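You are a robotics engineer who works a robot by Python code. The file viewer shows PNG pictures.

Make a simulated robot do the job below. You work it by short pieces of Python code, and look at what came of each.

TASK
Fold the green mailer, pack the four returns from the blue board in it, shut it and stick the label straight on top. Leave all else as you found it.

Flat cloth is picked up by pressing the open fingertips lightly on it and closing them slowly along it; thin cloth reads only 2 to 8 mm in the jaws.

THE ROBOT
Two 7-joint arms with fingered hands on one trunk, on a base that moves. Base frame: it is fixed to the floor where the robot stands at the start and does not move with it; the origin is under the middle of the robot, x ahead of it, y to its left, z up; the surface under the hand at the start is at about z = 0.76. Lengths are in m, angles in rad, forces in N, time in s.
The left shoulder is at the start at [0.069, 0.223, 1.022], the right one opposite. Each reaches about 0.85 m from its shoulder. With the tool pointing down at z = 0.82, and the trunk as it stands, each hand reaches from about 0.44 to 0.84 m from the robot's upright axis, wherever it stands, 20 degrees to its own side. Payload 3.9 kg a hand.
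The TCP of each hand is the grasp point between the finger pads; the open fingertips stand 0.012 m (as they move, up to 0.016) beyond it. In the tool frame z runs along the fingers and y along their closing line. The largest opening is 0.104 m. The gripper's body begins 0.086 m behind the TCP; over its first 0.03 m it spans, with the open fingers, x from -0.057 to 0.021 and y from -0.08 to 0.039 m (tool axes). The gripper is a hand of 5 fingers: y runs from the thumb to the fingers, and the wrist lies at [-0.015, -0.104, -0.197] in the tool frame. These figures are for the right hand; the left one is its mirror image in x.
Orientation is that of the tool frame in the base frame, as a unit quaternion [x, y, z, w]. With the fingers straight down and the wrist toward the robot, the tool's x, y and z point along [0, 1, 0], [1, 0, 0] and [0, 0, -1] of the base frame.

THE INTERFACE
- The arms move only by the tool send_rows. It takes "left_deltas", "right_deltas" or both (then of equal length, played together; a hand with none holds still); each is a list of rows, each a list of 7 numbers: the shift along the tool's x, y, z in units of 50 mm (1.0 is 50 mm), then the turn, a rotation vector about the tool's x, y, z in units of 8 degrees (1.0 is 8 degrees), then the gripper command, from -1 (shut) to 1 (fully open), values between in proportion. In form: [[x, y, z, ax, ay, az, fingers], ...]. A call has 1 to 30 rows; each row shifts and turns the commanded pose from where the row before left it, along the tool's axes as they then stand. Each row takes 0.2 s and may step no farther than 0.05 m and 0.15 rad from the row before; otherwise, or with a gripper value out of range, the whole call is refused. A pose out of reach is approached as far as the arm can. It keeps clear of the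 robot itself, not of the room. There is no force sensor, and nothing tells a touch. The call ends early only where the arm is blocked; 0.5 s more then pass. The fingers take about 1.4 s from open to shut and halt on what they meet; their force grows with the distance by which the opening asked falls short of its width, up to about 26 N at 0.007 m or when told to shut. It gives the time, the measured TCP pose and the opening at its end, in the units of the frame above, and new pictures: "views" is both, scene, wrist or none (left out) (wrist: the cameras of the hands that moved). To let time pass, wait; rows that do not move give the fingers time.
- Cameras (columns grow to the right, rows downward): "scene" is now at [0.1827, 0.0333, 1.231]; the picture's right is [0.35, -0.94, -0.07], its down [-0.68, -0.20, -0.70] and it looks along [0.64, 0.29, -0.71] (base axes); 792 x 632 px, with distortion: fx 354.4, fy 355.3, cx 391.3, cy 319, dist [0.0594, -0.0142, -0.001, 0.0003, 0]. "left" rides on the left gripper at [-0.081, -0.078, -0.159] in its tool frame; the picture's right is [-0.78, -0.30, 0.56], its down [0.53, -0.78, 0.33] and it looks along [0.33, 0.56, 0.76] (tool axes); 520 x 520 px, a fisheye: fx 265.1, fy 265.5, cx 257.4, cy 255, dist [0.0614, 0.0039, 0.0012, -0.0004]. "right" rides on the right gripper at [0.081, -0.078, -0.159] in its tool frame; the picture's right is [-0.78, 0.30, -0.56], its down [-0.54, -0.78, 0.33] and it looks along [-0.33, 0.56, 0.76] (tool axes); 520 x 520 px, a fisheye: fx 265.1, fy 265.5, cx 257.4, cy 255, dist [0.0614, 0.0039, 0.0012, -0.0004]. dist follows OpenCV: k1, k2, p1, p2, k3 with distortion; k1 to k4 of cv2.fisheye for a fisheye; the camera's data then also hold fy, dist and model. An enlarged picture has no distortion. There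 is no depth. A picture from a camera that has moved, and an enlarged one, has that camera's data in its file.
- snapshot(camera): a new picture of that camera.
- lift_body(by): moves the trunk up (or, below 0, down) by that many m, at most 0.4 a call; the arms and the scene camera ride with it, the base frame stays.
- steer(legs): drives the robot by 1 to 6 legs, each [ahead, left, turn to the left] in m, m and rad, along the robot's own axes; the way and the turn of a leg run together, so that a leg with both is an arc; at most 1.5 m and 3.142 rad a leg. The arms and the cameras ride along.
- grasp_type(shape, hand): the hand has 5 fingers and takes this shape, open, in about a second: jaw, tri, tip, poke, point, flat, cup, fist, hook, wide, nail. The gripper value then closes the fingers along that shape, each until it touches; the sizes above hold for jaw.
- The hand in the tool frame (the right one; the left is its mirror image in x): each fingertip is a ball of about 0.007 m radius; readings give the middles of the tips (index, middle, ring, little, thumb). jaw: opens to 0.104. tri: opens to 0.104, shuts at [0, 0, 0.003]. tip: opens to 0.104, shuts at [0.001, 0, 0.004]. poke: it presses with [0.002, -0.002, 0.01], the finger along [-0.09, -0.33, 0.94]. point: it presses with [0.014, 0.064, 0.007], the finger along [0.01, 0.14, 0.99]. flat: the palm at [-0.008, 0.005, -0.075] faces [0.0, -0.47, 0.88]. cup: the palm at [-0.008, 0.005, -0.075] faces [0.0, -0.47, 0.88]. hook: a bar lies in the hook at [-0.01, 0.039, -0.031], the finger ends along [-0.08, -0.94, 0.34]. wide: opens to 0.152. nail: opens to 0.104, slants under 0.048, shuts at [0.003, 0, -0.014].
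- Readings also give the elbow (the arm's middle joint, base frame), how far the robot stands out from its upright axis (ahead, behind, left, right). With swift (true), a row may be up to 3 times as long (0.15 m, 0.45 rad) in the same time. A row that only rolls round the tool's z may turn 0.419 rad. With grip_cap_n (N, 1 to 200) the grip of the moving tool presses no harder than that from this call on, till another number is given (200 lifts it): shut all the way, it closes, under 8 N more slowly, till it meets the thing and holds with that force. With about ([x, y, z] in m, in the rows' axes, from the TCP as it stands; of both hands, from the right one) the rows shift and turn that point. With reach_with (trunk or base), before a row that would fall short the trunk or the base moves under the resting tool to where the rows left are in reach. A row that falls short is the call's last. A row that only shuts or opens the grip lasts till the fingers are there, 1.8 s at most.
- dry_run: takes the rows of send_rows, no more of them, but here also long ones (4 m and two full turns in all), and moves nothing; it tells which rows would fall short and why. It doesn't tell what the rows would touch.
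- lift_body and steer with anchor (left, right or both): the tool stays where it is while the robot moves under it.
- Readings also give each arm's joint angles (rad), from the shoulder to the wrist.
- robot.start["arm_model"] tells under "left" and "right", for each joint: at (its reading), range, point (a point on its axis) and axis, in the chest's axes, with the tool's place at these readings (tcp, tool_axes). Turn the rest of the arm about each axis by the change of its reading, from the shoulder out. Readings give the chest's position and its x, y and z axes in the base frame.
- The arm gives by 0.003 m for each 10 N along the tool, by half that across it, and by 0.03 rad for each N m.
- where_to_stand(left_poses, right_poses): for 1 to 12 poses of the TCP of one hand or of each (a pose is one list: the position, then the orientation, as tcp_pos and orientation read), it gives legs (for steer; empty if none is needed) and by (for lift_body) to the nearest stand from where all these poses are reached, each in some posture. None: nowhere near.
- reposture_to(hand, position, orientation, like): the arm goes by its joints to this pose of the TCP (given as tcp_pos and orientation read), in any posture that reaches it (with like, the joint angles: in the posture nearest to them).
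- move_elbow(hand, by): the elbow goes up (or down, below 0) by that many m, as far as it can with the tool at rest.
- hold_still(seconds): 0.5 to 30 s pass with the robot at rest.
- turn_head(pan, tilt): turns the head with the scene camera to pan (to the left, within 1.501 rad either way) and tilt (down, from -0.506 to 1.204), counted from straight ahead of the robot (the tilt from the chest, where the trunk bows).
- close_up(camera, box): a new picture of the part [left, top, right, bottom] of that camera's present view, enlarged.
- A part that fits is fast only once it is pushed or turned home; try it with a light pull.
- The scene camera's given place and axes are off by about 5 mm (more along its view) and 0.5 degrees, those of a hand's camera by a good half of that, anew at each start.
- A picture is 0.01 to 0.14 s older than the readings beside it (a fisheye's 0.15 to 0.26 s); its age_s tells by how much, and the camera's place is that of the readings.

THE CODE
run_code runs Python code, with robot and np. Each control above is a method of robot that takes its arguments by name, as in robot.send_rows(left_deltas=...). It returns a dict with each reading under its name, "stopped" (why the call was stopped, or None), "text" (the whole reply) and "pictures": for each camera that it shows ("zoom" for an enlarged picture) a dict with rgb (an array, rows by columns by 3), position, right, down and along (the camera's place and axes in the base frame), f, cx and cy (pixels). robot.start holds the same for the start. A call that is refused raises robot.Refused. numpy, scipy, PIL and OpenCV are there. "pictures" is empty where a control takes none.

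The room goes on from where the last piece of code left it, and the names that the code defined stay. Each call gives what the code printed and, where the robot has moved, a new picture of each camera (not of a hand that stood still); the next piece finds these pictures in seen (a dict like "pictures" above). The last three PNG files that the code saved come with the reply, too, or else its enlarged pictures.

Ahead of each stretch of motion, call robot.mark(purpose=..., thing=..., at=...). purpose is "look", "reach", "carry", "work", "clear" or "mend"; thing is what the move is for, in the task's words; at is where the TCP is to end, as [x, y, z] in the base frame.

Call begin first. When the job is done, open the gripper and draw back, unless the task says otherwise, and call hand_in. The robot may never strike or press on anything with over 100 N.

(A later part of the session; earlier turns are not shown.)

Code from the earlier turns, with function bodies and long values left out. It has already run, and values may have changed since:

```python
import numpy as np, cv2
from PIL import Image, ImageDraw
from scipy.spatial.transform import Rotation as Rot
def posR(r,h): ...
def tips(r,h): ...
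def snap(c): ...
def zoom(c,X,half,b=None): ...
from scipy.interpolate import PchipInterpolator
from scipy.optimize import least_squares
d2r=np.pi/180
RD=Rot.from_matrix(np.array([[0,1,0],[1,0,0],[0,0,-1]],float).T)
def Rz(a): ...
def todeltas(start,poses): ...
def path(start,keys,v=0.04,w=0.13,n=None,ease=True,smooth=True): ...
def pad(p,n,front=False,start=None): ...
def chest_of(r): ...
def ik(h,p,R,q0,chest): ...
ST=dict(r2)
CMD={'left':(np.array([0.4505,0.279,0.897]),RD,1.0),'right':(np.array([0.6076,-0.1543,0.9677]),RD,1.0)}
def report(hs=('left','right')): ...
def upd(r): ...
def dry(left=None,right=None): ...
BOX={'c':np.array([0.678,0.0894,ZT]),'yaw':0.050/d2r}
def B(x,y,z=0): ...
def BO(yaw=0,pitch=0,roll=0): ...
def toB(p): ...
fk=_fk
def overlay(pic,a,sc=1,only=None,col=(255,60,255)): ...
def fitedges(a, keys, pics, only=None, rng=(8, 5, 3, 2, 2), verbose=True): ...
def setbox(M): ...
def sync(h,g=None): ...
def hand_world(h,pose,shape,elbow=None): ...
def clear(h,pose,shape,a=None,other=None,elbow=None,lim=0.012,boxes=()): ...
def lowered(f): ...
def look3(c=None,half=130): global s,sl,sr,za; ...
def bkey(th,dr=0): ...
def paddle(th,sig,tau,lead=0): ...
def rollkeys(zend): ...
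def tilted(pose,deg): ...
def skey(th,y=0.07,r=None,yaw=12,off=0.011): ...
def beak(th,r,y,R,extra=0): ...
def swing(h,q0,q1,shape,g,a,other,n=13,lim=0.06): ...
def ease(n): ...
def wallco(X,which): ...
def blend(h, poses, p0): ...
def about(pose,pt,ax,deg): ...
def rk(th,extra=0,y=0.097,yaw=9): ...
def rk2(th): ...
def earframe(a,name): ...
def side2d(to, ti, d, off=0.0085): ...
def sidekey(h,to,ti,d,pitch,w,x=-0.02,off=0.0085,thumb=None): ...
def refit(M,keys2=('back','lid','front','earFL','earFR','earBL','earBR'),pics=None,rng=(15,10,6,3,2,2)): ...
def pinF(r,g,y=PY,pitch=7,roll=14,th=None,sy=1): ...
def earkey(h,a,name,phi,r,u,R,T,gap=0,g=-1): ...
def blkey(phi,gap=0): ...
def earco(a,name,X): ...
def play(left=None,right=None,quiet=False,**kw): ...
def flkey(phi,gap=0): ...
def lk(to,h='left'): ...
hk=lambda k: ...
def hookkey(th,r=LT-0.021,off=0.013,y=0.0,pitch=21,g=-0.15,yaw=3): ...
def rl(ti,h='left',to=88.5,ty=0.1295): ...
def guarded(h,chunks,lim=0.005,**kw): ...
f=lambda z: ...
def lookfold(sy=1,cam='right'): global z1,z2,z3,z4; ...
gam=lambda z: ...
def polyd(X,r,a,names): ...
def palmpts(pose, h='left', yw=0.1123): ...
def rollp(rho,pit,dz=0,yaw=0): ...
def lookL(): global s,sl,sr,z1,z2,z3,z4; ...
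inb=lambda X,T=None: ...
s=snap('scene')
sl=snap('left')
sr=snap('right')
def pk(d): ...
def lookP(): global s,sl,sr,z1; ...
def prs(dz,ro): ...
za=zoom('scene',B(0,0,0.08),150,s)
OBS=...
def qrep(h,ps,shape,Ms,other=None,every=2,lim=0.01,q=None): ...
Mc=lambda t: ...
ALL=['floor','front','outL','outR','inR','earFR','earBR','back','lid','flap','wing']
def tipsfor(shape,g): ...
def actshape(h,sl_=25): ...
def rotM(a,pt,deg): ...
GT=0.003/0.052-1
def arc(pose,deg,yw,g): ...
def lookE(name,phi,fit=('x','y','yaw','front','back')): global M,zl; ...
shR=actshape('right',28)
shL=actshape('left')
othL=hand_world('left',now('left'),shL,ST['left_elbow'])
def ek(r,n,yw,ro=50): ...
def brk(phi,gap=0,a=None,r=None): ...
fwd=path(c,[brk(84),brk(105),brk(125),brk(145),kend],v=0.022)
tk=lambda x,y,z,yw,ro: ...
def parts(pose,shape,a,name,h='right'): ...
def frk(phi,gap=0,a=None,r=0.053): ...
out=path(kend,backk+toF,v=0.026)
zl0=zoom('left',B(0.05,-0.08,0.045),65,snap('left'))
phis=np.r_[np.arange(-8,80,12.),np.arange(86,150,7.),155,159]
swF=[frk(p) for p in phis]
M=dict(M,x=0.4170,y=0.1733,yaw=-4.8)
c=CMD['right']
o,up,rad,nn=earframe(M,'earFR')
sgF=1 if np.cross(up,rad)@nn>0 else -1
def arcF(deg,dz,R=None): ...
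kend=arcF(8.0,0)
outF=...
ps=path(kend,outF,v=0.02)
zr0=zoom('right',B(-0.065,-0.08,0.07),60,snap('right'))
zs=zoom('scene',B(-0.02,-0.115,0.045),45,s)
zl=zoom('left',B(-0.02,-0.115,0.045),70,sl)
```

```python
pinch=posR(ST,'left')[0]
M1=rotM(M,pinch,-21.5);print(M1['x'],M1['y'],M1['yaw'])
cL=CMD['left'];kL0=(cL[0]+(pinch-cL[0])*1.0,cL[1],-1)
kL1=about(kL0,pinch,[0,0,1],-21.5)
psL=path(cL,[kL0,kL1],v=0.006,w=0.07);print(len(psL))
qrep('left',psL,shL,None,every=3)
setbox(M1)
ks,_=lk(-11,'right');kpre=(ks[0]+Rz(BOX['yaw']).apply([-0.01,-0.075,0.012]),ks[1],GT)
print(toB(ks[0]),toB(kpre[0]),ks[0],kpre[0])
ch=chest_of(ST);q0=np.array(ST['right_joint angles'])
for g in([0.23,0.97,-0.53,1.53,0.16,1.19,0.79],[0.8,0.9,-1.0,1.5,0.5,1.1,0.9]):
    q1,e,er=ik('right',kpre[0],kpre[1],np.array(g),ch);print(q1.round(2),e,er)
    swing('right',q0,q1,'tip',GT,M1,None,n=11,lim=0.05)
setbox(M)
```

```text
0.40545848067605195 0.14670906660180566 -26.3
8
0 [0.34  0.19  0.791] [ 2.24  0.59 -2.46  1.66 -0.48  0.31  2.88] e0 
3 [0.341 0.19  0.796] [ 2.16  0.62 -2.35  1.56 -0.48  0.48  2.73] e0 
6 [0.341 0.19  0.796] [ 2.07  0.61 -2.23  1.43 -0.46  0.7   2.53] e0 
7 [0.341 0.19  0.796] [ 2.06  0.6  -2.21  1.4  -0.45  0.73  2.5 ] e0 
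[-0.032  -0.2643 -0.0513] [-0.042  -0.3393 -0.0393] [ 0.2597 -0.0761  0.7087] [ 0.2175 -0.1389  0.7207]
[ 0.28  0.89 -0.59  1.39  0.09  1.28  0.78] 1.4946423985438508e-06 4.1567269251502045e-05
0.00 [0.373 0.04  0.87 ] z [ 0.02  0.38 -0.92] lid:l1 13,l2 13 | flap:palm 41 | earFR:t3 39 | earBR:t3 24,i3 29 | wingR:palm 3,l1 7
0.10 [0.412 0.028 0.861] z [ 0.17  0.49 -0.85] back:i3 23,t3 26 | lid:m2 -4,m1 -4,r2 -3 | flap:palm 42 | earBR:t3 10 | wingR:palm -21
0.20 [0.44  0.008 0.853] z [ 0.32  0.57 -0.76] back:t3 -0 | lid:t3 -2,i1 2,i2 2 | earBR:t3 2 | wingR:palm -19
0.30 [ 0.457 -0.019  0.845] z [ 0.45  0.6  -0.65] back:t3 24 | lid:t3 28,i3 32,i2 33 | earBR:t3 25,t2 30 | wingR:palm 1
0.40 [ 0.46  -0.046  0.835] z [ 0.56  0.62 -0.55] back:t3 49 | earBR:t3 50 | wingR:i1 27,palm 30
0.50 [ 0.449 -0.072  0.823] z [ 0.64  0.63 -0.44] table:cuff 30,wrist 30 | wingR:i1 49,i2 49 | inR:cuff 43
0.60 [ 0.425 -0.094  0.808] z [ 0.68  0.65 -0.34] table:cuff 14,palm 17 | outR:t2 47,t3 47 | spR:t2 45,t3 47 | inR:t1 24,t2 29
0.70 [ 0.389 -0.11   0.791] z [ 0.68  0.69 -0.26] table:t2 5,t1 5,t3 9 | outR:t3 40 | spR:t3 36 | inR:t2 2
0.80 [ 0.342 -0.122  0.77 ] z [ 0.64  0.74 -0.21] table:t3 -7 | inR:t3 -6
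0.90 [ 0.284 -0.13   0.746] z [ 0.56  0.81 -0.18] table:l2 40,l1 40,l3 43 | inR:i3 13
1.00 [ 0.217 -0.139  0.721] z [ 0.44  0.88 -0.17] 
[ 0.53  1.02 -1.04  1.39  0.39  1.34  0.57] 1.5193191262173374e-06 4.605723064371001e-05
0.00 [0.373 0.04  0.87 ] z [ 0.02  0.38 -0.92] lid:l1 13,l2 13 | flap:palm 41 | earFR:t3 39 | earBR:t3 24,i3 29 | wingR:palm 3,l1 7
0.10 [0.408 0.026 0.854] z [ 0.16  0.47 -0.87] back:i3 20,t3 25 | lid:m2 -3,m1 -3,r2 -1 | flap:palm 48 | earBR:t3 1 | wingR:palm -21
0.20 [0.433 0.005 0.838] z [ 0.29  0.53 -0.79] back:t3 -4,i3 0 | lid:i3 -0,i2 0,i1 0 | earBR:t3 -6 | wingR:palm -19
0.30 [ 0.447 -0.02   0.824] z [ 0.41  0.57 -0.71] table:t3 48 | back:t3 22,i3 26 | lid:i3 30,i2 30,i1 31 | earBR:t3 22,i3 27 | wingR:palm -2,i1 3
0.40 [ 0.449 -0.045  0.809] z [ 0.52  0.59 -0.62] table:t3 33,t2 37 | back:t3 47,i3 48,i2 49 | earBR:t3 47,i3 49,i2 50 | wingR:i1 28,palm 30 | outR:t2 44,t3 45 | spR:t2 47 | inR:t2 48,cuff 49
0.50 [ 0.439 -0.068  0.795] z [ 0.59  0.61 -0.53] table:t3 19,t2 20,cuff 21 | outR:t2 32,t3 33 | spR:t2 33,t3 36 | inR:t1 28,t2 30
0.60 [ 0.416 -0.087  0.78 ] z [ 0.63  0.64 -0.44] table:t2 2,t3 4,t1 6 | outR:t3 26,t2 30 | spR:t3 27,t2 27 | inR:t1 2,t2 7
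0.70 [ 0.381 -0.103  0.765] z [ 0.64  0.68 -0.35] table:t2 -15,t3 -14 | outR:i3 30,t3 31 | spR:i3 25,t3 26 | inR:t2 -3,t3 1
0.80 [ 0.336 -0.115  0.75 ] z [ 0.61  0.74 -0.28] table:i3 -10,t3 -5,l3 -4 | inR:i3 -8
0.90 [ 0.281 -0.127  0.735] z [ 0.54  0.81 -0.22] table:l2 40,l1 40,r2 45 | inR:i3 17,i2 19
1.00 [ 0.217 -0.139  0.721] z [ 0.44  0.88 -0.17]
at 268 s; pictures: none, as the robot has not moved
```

```python
def jpath(h,q0,q1,way,tw,n,g,wt=None):
    # TCP along waypoints, wrist joints and J3 interpolated, J1,J2,J4 solved
    ch=chest_of(ST);P=PchipInterpolator(tw,np.array(way));out=[];qs=[];q=q0.copy()
    wts=np.ones(n);wts[0]=wts[-1]=0.5
    for t in np.cumsum(wts)/wts.sum():
        u=t if wt is None else float(PchipInterpolator(wt[0],wt[1])(t));qi=q0+(q1-q0)*u
        def f(x):
            qq=qi.copy();qq[[0,1,3]]=x;return fk(h,qq,ch)[0]-P(min(t,1))
        x=least_squares(f,q[[0,1,3]]).x;q=qi.copy();q[[0,1,3]]=x;p,R,J=fk(h,q,ch);out.append((p,Rot.from_matrix(R),g));qs.append(q)
    return out,qs
setbox(M1)
q1,e,er=ik('right',kpre[0],kpre[1],np.array([0.23,0.97,-0.53,1.53,0.16,1.19,0.79]),ch)
p0=fk('right',q0,ch)[0]
way=[p0,[0.335,-0.035,0.875],[0.275,-0.115,0.85],[0.225,-0.155,0.785],kpre[0]]
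ps,qs=jpath('right',q0,q1,way,[0,0.22,0.5,0.78,1],17,GT)
ps=blend('right',ps[:-1]+[kpre],(p0,Rot.from_matrix(fk('right',q0,ch)[1])))
Ms=[rotM(M,pinch,((p[1]*cL[1].inv()).as_rotvec()[2]/d2r)) for p in pad(psL,len(ps))]
for i,(p,q) in enumerate(zip(ps,qs)): print(i,p[0].round(3),q.round(2),clear('right',p,'tip',Ms[i],elbow=fk('right',q,ch)[2][3],lim=0.035,boxes=OBS))
rows=np.array(todeltas(CMD['right'],ps));print(np.linalg.norm(rows[:,:3],axis=1).max(),np.linalg.norm(rows[:,3:6],axis=1).max()*8*d2r)
setbox(M)
t=dry(left=psL,right=ps)
```

```text
0 [0.371 0.03  0.87 ] [ 1.45  0.76 -1.15  1.74  1.38 -0.78  0.29] 
1 [0.36  0.008 0.873] [ 1.37  0.87 -1.12  1.86  1.3  -0.65  0.32] 
2 [ 0.349 -0.013  0.873] [ 1.28  0.97 -1.08  1.95  1.22 -0.51  0.35] 
3 [ 0.337 -0.034  0.874] [ 1.18  1.07 -1.04  2.02  1.13 -0.38  0.39] 
4 [ 0.324 -0.054  0.872] [ 1.08  1.16 -1.01  2.07  1.05 -0.25  0.42] 
5 [ 0.31  -0.073  0.868] [ 0.98  1.24 -0.97  2.11  0.97 -0.11  0.45] 
6 [ 0.296 -0.092  0.861] [ 0.87  1.31 -0.93  2.12  0.88  0.02  0.48] 
7 [ 0.283 -0.108  0.853] [ 0.77  1.38 -0.9   2.12  0.8   0.15  0.51] 
8 [ 0.27  -0.121  0.845] [ 0.67  1.42 -0.86  2.1   0.72  0.28  0.54] 
9 [ 0.256 -0.133  0.832] [ 0.56  1.45 -0.82  2.06  0.63  0.42  0.58] 
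10 [ 0.243 -0.144  0.817] [ 0.47  1.46 -0.79  2.    0.55  0.55  0.61] 
11 [ 0.232 -0.152  0.801] [ 0.38  1.43 -0.75  1.93  0.47  0.68  0.64] 
12 [ 0.225 -0.155  0.784] [ 0.32  1.35 -0.72  1.83  0.38  0.82  0.67] 
13 [ 0.222 -0.154  0.767] [ 0.29  1.23 -0.68  1.72  0.3   0.95  0.7 ] 
14 [ 0.219 -0.15   0.749] [ 0.27  1.1  -0.64  1.59  0.22  1.08  0.74] 
15 [ 0.218 -0.144  0.731] [ 0.27  0.96 -0.61  1.46  0.13  1.22  0.77] 
16 [ 0.217 -0.139  0.721] [ 0.28  0.89 -0.59  1.39  0.09  1.28  0.78] 
0.4935040012813244 0.12236034459226232
every row is in reach
left fingertips at the last pose, as now bent (base frame): [[0.34, 0.178, 0.793], [0.349, 0.191, 0.789], [0.36, 0.207, 0.787], [0.378, 0.213, 0.79], [0.335, 0.192, 0.795]]
right fingertips at the last pose, as now bent (base frame): [[0.218, -0.133, 0.729], [0.205, -0.185, 0.725], [0.215, -0.199, 0.723], [0.222, -0.211, 0.723], [0.218, -0.137, 0.711]]
at 268 s; pictures: scene
```

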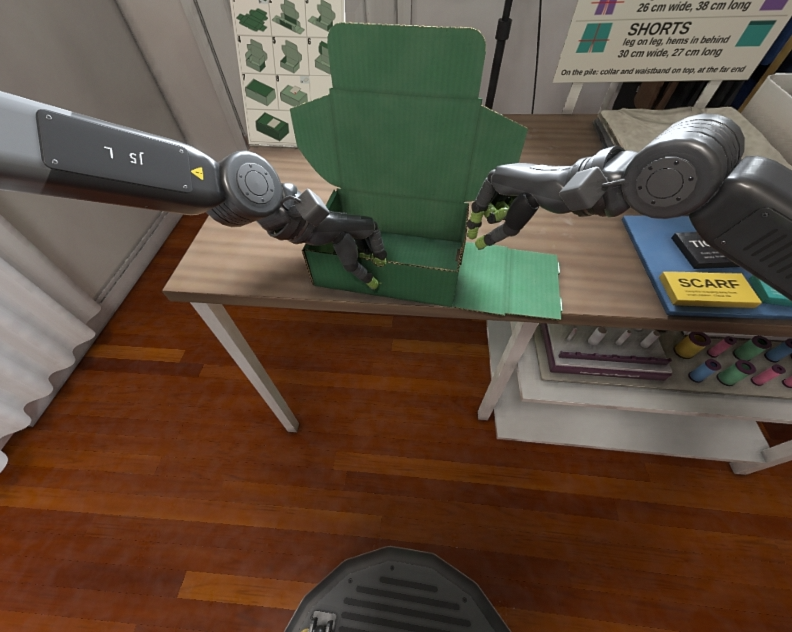

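```python
robot.mark(purpose='reach',thing='right side panel of the mailer',at=[float(v) for v in ks[0]])
play(left=[psL[0]]+psL,right=ps)
upd(robot.grasp_type(shape='jaw',hand='right'));sync('right',1.0)
setbox(M1);look3(B(0,-0.05,0.06),170)
ALL=['floor','front','outL','outR','inR','back','lid','wing']
M=fitedges(M1,['x','y','yaw'],[za,sl,sr],only=ALL,rng=(14,10,6,4,3))
M=fitedges(M,['x','y','yaw','front','back','lid','outR','inR'],[za,sl,sr],only=ALL,rng=(4,3,2));setbox(M)
overlay(dict(za,rgb=gam(za)),M,1.5).save('a.png');overlay(dict(sr,rgb=gam(sr)),M,1.8).save('b.png')
zs=zoom('scene',B(-0.06,0.09,0.06),40,s);Image.fromarray(gam(zs)).resize((1188,948)).save('c.png')
print(toB(tips(ST,'left')))
```

```text
left pos [0.3422 0.1896 0.7964] err mm [ 1.  -0.8  0.9] rot err deg [ 0.1 -0.3  0.2] w 0.0 jaw q [2.065, 0.606, -2.211, 1.419, -0.466, 0.721, 2.517] elbow [0.12, 0.4871, 1.0897]
right pos [ 0.2168 -0.1402  0.7209] err mm [-0.7 -1.3  0.2] rot err deg [ 0. -0.  0.] w 0.0016 tip q [0.644, 1.056, -1.237, 1.395, 0.489, 1.37, 0.497] elbow [-0.0704, -0.4101, 0.864]
clock 272.3
{'x': 0.3997, 'y': 0.1385, 'yaw': -36.0635} n 610 med mm 0.95
{'x': 0.3982, 'y': 0.1367, 'yaw': -35.837, 'front': 90.5387, 'back': 84.0327, 'lid': 0.2504, 'outR': -0.1074, 'inR': 0.2596} n 612 med mm 0.8
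[[-0.0708 -0.0005  0.0343]
 [-0.0689  0.0163  0.0293]
 [-0.0691  0.035   0.0265]
 [-0.0591  0.0513  0.0309]
 [-0.083   0.0094  0.0337]]
at 273 s; pictures: scene, right, left, a.png, b.png, c.png
```

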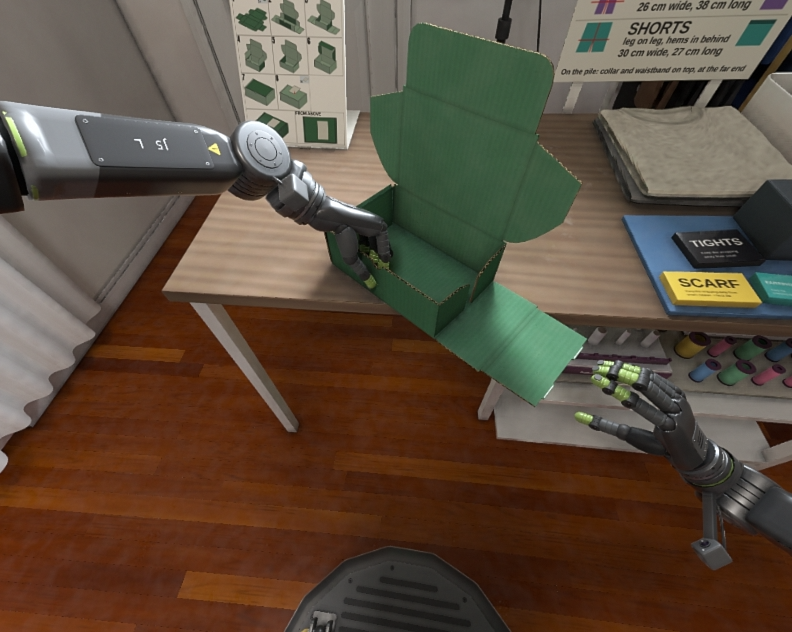

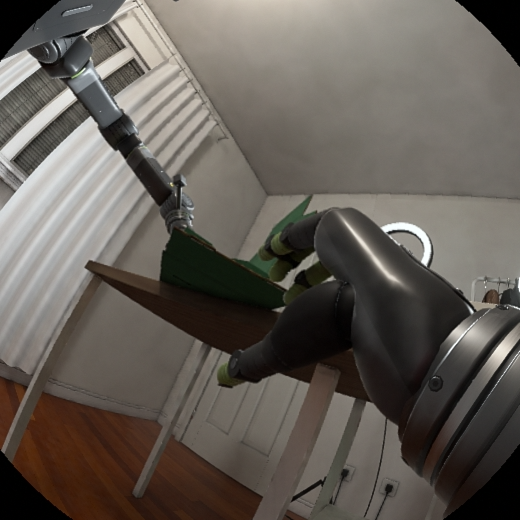

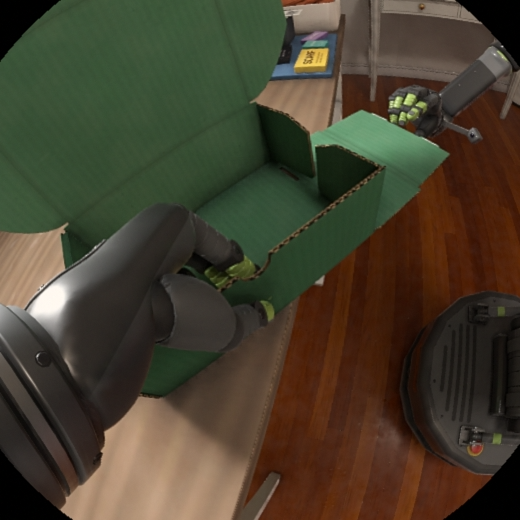

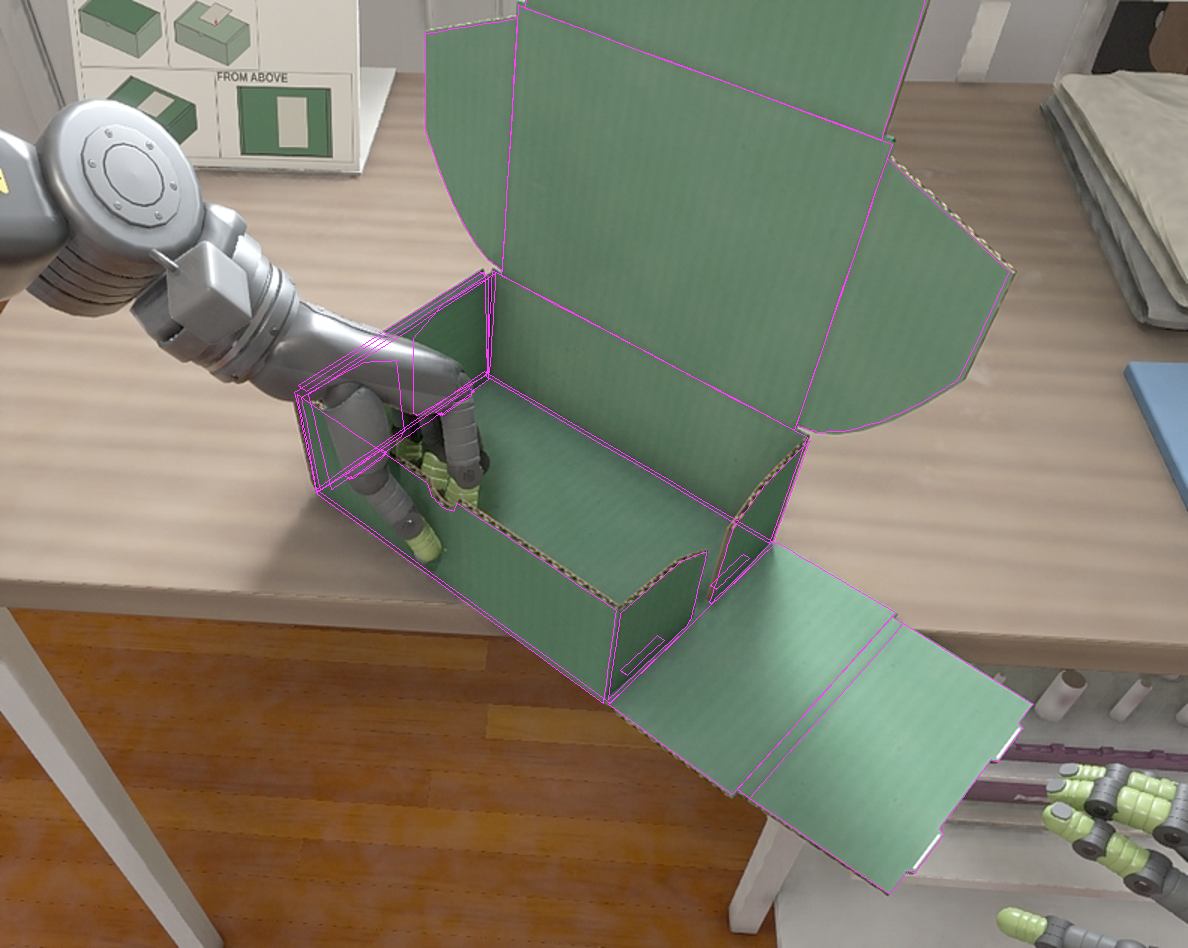

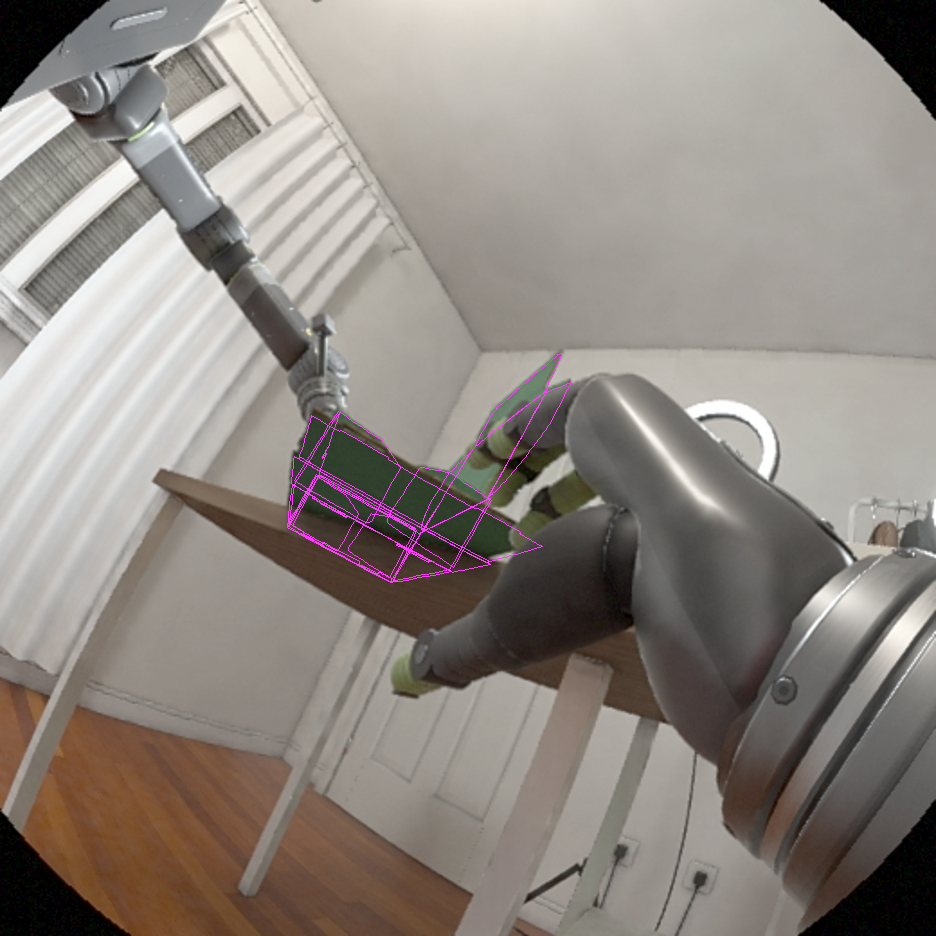

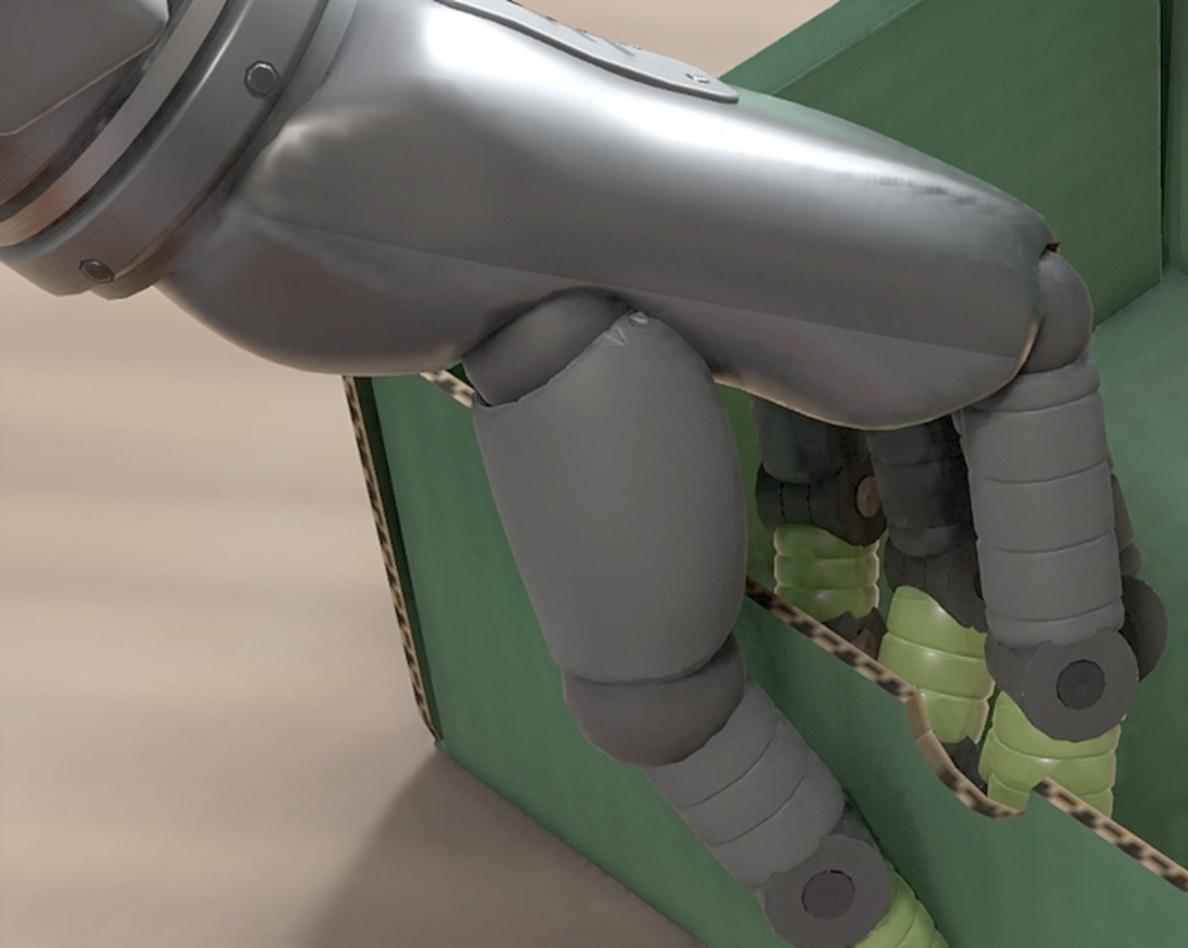

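```python
pinch=posR(ST,'left')[0];Mnow=dict(M)
M1=rotM(M,pinch,7.0);print(M1['x'],M1['y'],M1['yaw'])
cL=CMD['left'];kL1=about(cL,pinch,[0,0,1],8.0)
setbox(M1);xb=Rz(BOX['yaw']).apply([1,0,0]);yb=Rz(BOX['yaw']).apply([0,1,0])
kL2=(kL1[0]+[0,0,-0.005],kL1[1],-1)
psL=path(cL,[kL1,kL2],v=0.004,w=0.04)
ks,_=lk(-11,'right')
psR=path(CMD['right'],[(CMD['right'][0]+[-0.004,0.005,-0.006],ks[1],-0.1),(ks[0]-yb*0.03,ks[1],ks[2]),ks],v=0.016,n=9)
qs=qrep('right',psR,'jaw',M1,every=1,lim=0.02)
othL=hand_world('left',kL2,actshape('left'),ST['left_elbow'])
def rr(to,ti,d,thumb,roll=0,x=-0.034):
    k=sidekey('right',to,ti,d,0,0,x=x,off=0.007,thumb=thumb)
    return about(k,B(x,-thumb[0],thumb[1]),Rz(BOX['yaw']).apply([0,1,0]),roll)
def liftkeys():
    K=[(lk(t,'right')[0],t,lk(t,'right')[1]) for t in(0,12,22,34,46,58,70,82)]
    K+=[(sidekey('right',88,54,0.048,62,0.086,x=-0.033,off=0.008),88,54),(rr(89,71,0.044,(0.152,0.068)),89,71)]
    K+=[(rr(89.5,ti,d,th,ro),89.5,ti) for ti,d,th,ro in[(88,0.040,(0.143,0.062),0),(104,0.040,(0.136,0.056),0),(120,0.042,(0.130,0.048),0),(135,0.048,(0.128,0.038),3),(148,0.056,(0.1275,0.028),7),(160,0.062,(0.127,0.022),10)]]
    return K
K_=liftkeys()
qs=qrep('right',[k[0] for k in K_],'jaw',[dict(M1,outR=k[1],inR=k[2]) for k in K_],other=othL,every=1,lim=0.008,q=qs[-1])
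for k in K_: print(k[1],round(k[2]),toB(k[0][0]).round(3),'w %.3f'%((k[0][2]+1)*.052),(Rz(-BOX['yaw']-90)*k[0][1]*RD.inv()).as_euler('ZXY',degrees=True).round(0))
t=dry(left=psL,right=psR+path(ks,[k[0] for k in K_]))
setbox(M)
```

```text
0.4042885629612977 0.14387522730066235 -28.836972385531396
0 [ 0.215 -0.14   0.72 ] [ 0.64  1.06 -1.24  1.39  0.49  1.37  0.49] e0 
1 [ 0.214 -0.139  0.718] [ 0.63  1.06 -1.24  1.4   0.5   1.36  0.47] e0 
2 [ 0.213 -0.137  0.716] [ 0.62  1.06 -1.24  1.41  0.51  1.35  0.45] e0 
3 [ 0.213 -0.134  0.714] [ 0.61  1.05 -1.24  1.42  0.52  1.34  0.43] e0 
4 [ 0.219 -0.123  0.711] [ 0.63  1.03 -1.24  1.41  0.52  1.32  0.43] e0 
5 [ 0.229 -0.107  0.709] [ 0.63  0.98 -1.22  1.4   0.5   1.28  0.43] e0 
6 [ 0.238 -0.093  0.709] [ 0.64  0.95 -1.22  1.4   0.5   1.25  0.43] e0 inR:i2 16,i3 16,m2 16
7 [ 0.245 -0.079  0.709] [ 0.66  0.92 -1.22  1.4   0.49  1.22  0.42] e0 inR:m2 8,i2 8,m1 11
8 [ 0.249 -0.072  0.709] [ 0.66  0.9  -1.21  1.39  0.49  1.2   0.43] e0 inR:m2 4,i2 4,i1 5
0 [ 0.247 -0.076  0.736] [ 0.67  0.97 -1.19  1.5   0.51  1.15  0.43] e0 inR:i3 -8,m3 -8,r3 -8
1 [ 0.247 -0.075  0.77 ] [ 0.69  1.04 -1.17  1.63  0.54  1.06  0.43] e0 inR:i2 -8,m2 -8,i3 -8
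2 [ 0.251 -0.068  0.797] [ 0.73  1.09 -1.16  1.73  0.56  0.96  0.45] e0 inR:m2 -7,m3 -7,i2 -7
3 [ 0.259 -0.054  0.826] [ 0.78  1.12 -1.14  1.82  0.58  0.82  0.47] e0 inR:m2 -2,m3 -2,i2 -1
4 [ 0.27  -0.034  0.847] [ 0.85  1.11 -1.13  1.88  0.58  0.67  0.5 ] e0 inR:m3 0,i3 1,r3 2
5 [ 0.283 -0.011  0.859] [ 0.93  1.07 -1.14  1.91  0.58  0.53  0.53] e0 inR:m3 0,i3 1,r3 3
6 [0.296 0.014 0.862] [ 1.01  1.01 -1.17  1.91  0.56  0.42  0.56] e0 inR:m3 -0,i3 0,r3 3
7 [0.312 0.043 0.855] [ 1.05  0.92 -1.2   1.87  0.55  0.34  0.56] e0 inR:m3 -0,i3 0,r3 4
8 [0.321 0.062 0.84 ] [ 1.07  0.85 -1.23  1.82  0.53  0.29  0.56] e0 outR:t3 5 | inR:m3 -1,i3 -1,r3 3
9 [0.319 0.059 0.851] [ 1.47  0.83 -1.32  1.91  1.41 -0.53 -0.03] e0 inR:m3 -2,i3 -2,r3 2
10 [0.321 0.064 0.842] [ 1.49  0.79 -1.34  1.89  1.39 -0.57 -0.01] e0 inR:m3 -2,i3 -2,r3 2
11 [0.323 0.068 0.833] [ 1.5   0.76 -1.36  1.86  1.38 -0.61  0.  ] e0 inR:m3 -2,i3 -2,r3 1
12 [0.325 0.07  0.822] [ 1.5   0.73 -1.37  1.84  1.37 -0.64  0.01] e0 earFR:t3 7 | outR:t3 4 | inR:m3 -2,i3 -2,r3 1
13 [0.326 0.071 0.81 ] [ 1.51  0.7  -1.38  1.78  1.44 -0.7  -0.02] e0 earFR:t3 5 | outR:t3 2 | inR:m3 -3,i3 -2,r3 -0
14 [0.326 0.07  0.797] [ 1.52  0.66 -1.39  1.7   1.54 -0.78 -0.07] e0 earFR:t3 4 | outR:t3 1 | inR:m3 -3,i3 -2,r3 -2
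15 [0.324 0.067 0.788] [ 1.55  0.6  -1.4   1.61  1.62 -0.9  -0.09] e0 earFR:t3 4 | outR:t3 1 | inR:m3 -3,r3 -2,i3 -1
0 0 [-0.032 -0.269 -0.024] w 0.022 [ -0.   0. -80.]
12 4 [-0.032 -0.267  0.01 ] w 0.022 [ -0.   0. -79.]
22 8 [-0.032 -0.259  0.037] w 0.024 [ -0.   0. -77.]
34 13 [-0.032 -0.243  0.066] w 0.029 [ -0.   0. -75.]
46 18 [-0.032 -0.221  0.087] w 0.039 [ -0.  -0. -72.]
58 24 [-0.032 -0.194  0.099] w 0.052 [ -0.   0. -69.]
70 29 [-0.032 -0.165  0.102] w 0.066 [ -0.   0. -66.]
82 38 [-0.032 -0.133  0.095] w 0.080 [ -0.   0. -64.]
88 54 [-0.033 -0.112  0.08 ] w 0.086 [ -0.   0. -62.]
89 71 [-0.034 -0.116  0.091] w 0.071 [ -0.   0. -28.]
89.5 88 [-0.034 -0.11   0.082] w 0.062 [ -0.   0. -25.]
89.5 104 [-0.034 -0.106  0.073] w 0.054 [ -0.   0. -22.]
89.5 120 [-0.034 -0.103  0.062] w 0.047 [ -0.   0. -20.]
89.5 135 [-0.033 -0.102  0.05 ] w 0.043 [ -0.   3. -16.]
89.5 148 [-0.033 -0.103  0.037] w 0.039 [ -0.   7. -12.]
89.5 160 [-0.033 -0.106  0.028] w 0.030 [-0. 10. -5.]
every row is in reach
left fingertips at the last pose, as now bent (base frame): [[0.341, 0.178, 0.789], [0.35, 0.192, 0.784], [0.358, 0.208, 0.781], [0.375, 0.218, 0.785], [0.336, 0.192, 0.788]]
right fingertips at the last pose, as now bent (base frame): [[0.348, 0.123, 0.79], [0.362, 0.113, 0.786], [0.375, 0.103, 0.784], [0.389, 0.088, 0.799], [0.296, 0.018, 0.78]]
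at 273 s; pictures: scene
```

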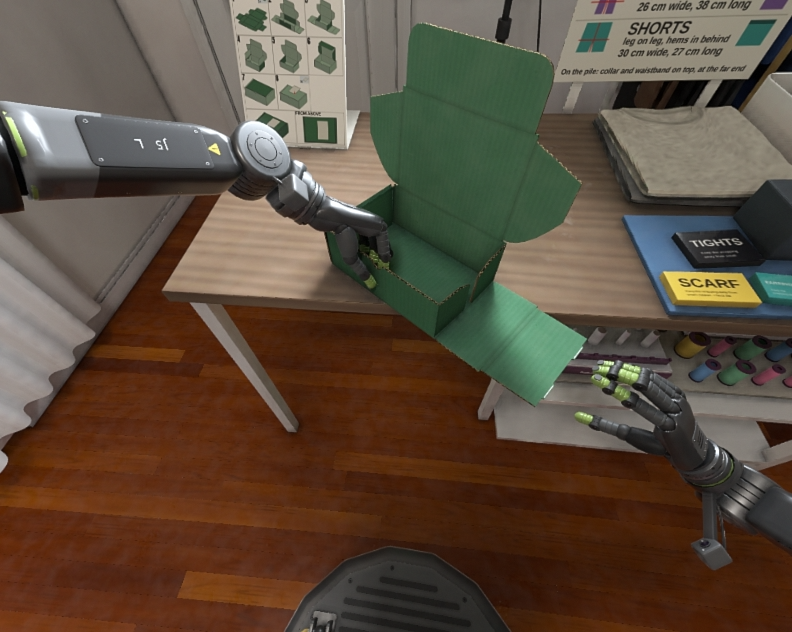

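```python
robot.mark(purpose='reach',thing='right side panel of the mailer',at=[float(v) for v in ks[0]])
play(left=psL,right=psR)
setbox(M1);look3(B(0,-0.05,0.06),170)
M=fitedges(M1,['x','y','yaw'],[za,sl],only=ALL,rng=(14,10,6,4,3))
M=fitedges(M,['x','y','yaw','front','back','lid','outR','inR'],[za,sl],only=ALL,rng=(4,3,2));setbox(M)
overlay(dict(za,rgb=gam(za)),M,1.5).save('a.png')
zs=zoom('scene',B(-0.07,0.11,0.07),30,s);Image.fromarray(gam(zs)).resize((1188,948)).save('b.png')
zs=zoom('scene',B(-0.06,-0.11,0.05),40,s);overlay(dict(zs,rgb=gam(zs)),M,1.5).save('c.png')
print(toB(tips(ST,'left')),toB(tips(ST,'right')))
```

```text
left pos [0.3411 0.1895 0.7955] err mm [-0.  -0.7  5. ] rot err deg [-0.1 -0.2 -0.5] w 0.0 jaw q [2.108, 0.632, -2.26, 1.511, -0.51, 0.585, 2.66] elbow [0.1162, 0.4946, 1.0978]
right pos [ 0.2487 -0.0694  0.7089] err mm [-0.1  2.8  0.2] rot err deg [-0.2  0.   0.1] w 0.0199 jaw q [0.67, 0.906, -1.22, 1.401, 0.49, 1.197, 0.419] elbow [-0.0486, -0.3815, 0.8325]
clock 275.6
{'x': 0.3962, 'y': 0.136, 'yaw': -35.3964} n 495 med mm 0.99
{'x': 0.3965, 'y': 0.1361, 'yaw': -35.67, 'front': 89.8678, 'back': 84.8212, 'lid': -0.7713, 'outR': 1.4102, 'inR': 0.5033} n 486 med mm 0.78
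[[-0.0712 -0.0011  0.0343]
 [-0.0695  0.0179  0.0285]
 [-0.0709  0.0348  0.0277]
 [-0.0642  0.0538  0.03  ]
 [-0.0825  0.009   0.0339]] [[-0.0067 -0.2462 -0.0345]
 [ 0.0099 -0.2453 -0.0339]
 [ 0.0256 -0.2472 -0.032 ]
 [ 0.0436 -0.2571 -0.0285]
 [-0.0001 -0.2536 -0.07  ]]
at 276 s; pictures: scene, right, left, a.png, b.png, c.png
```

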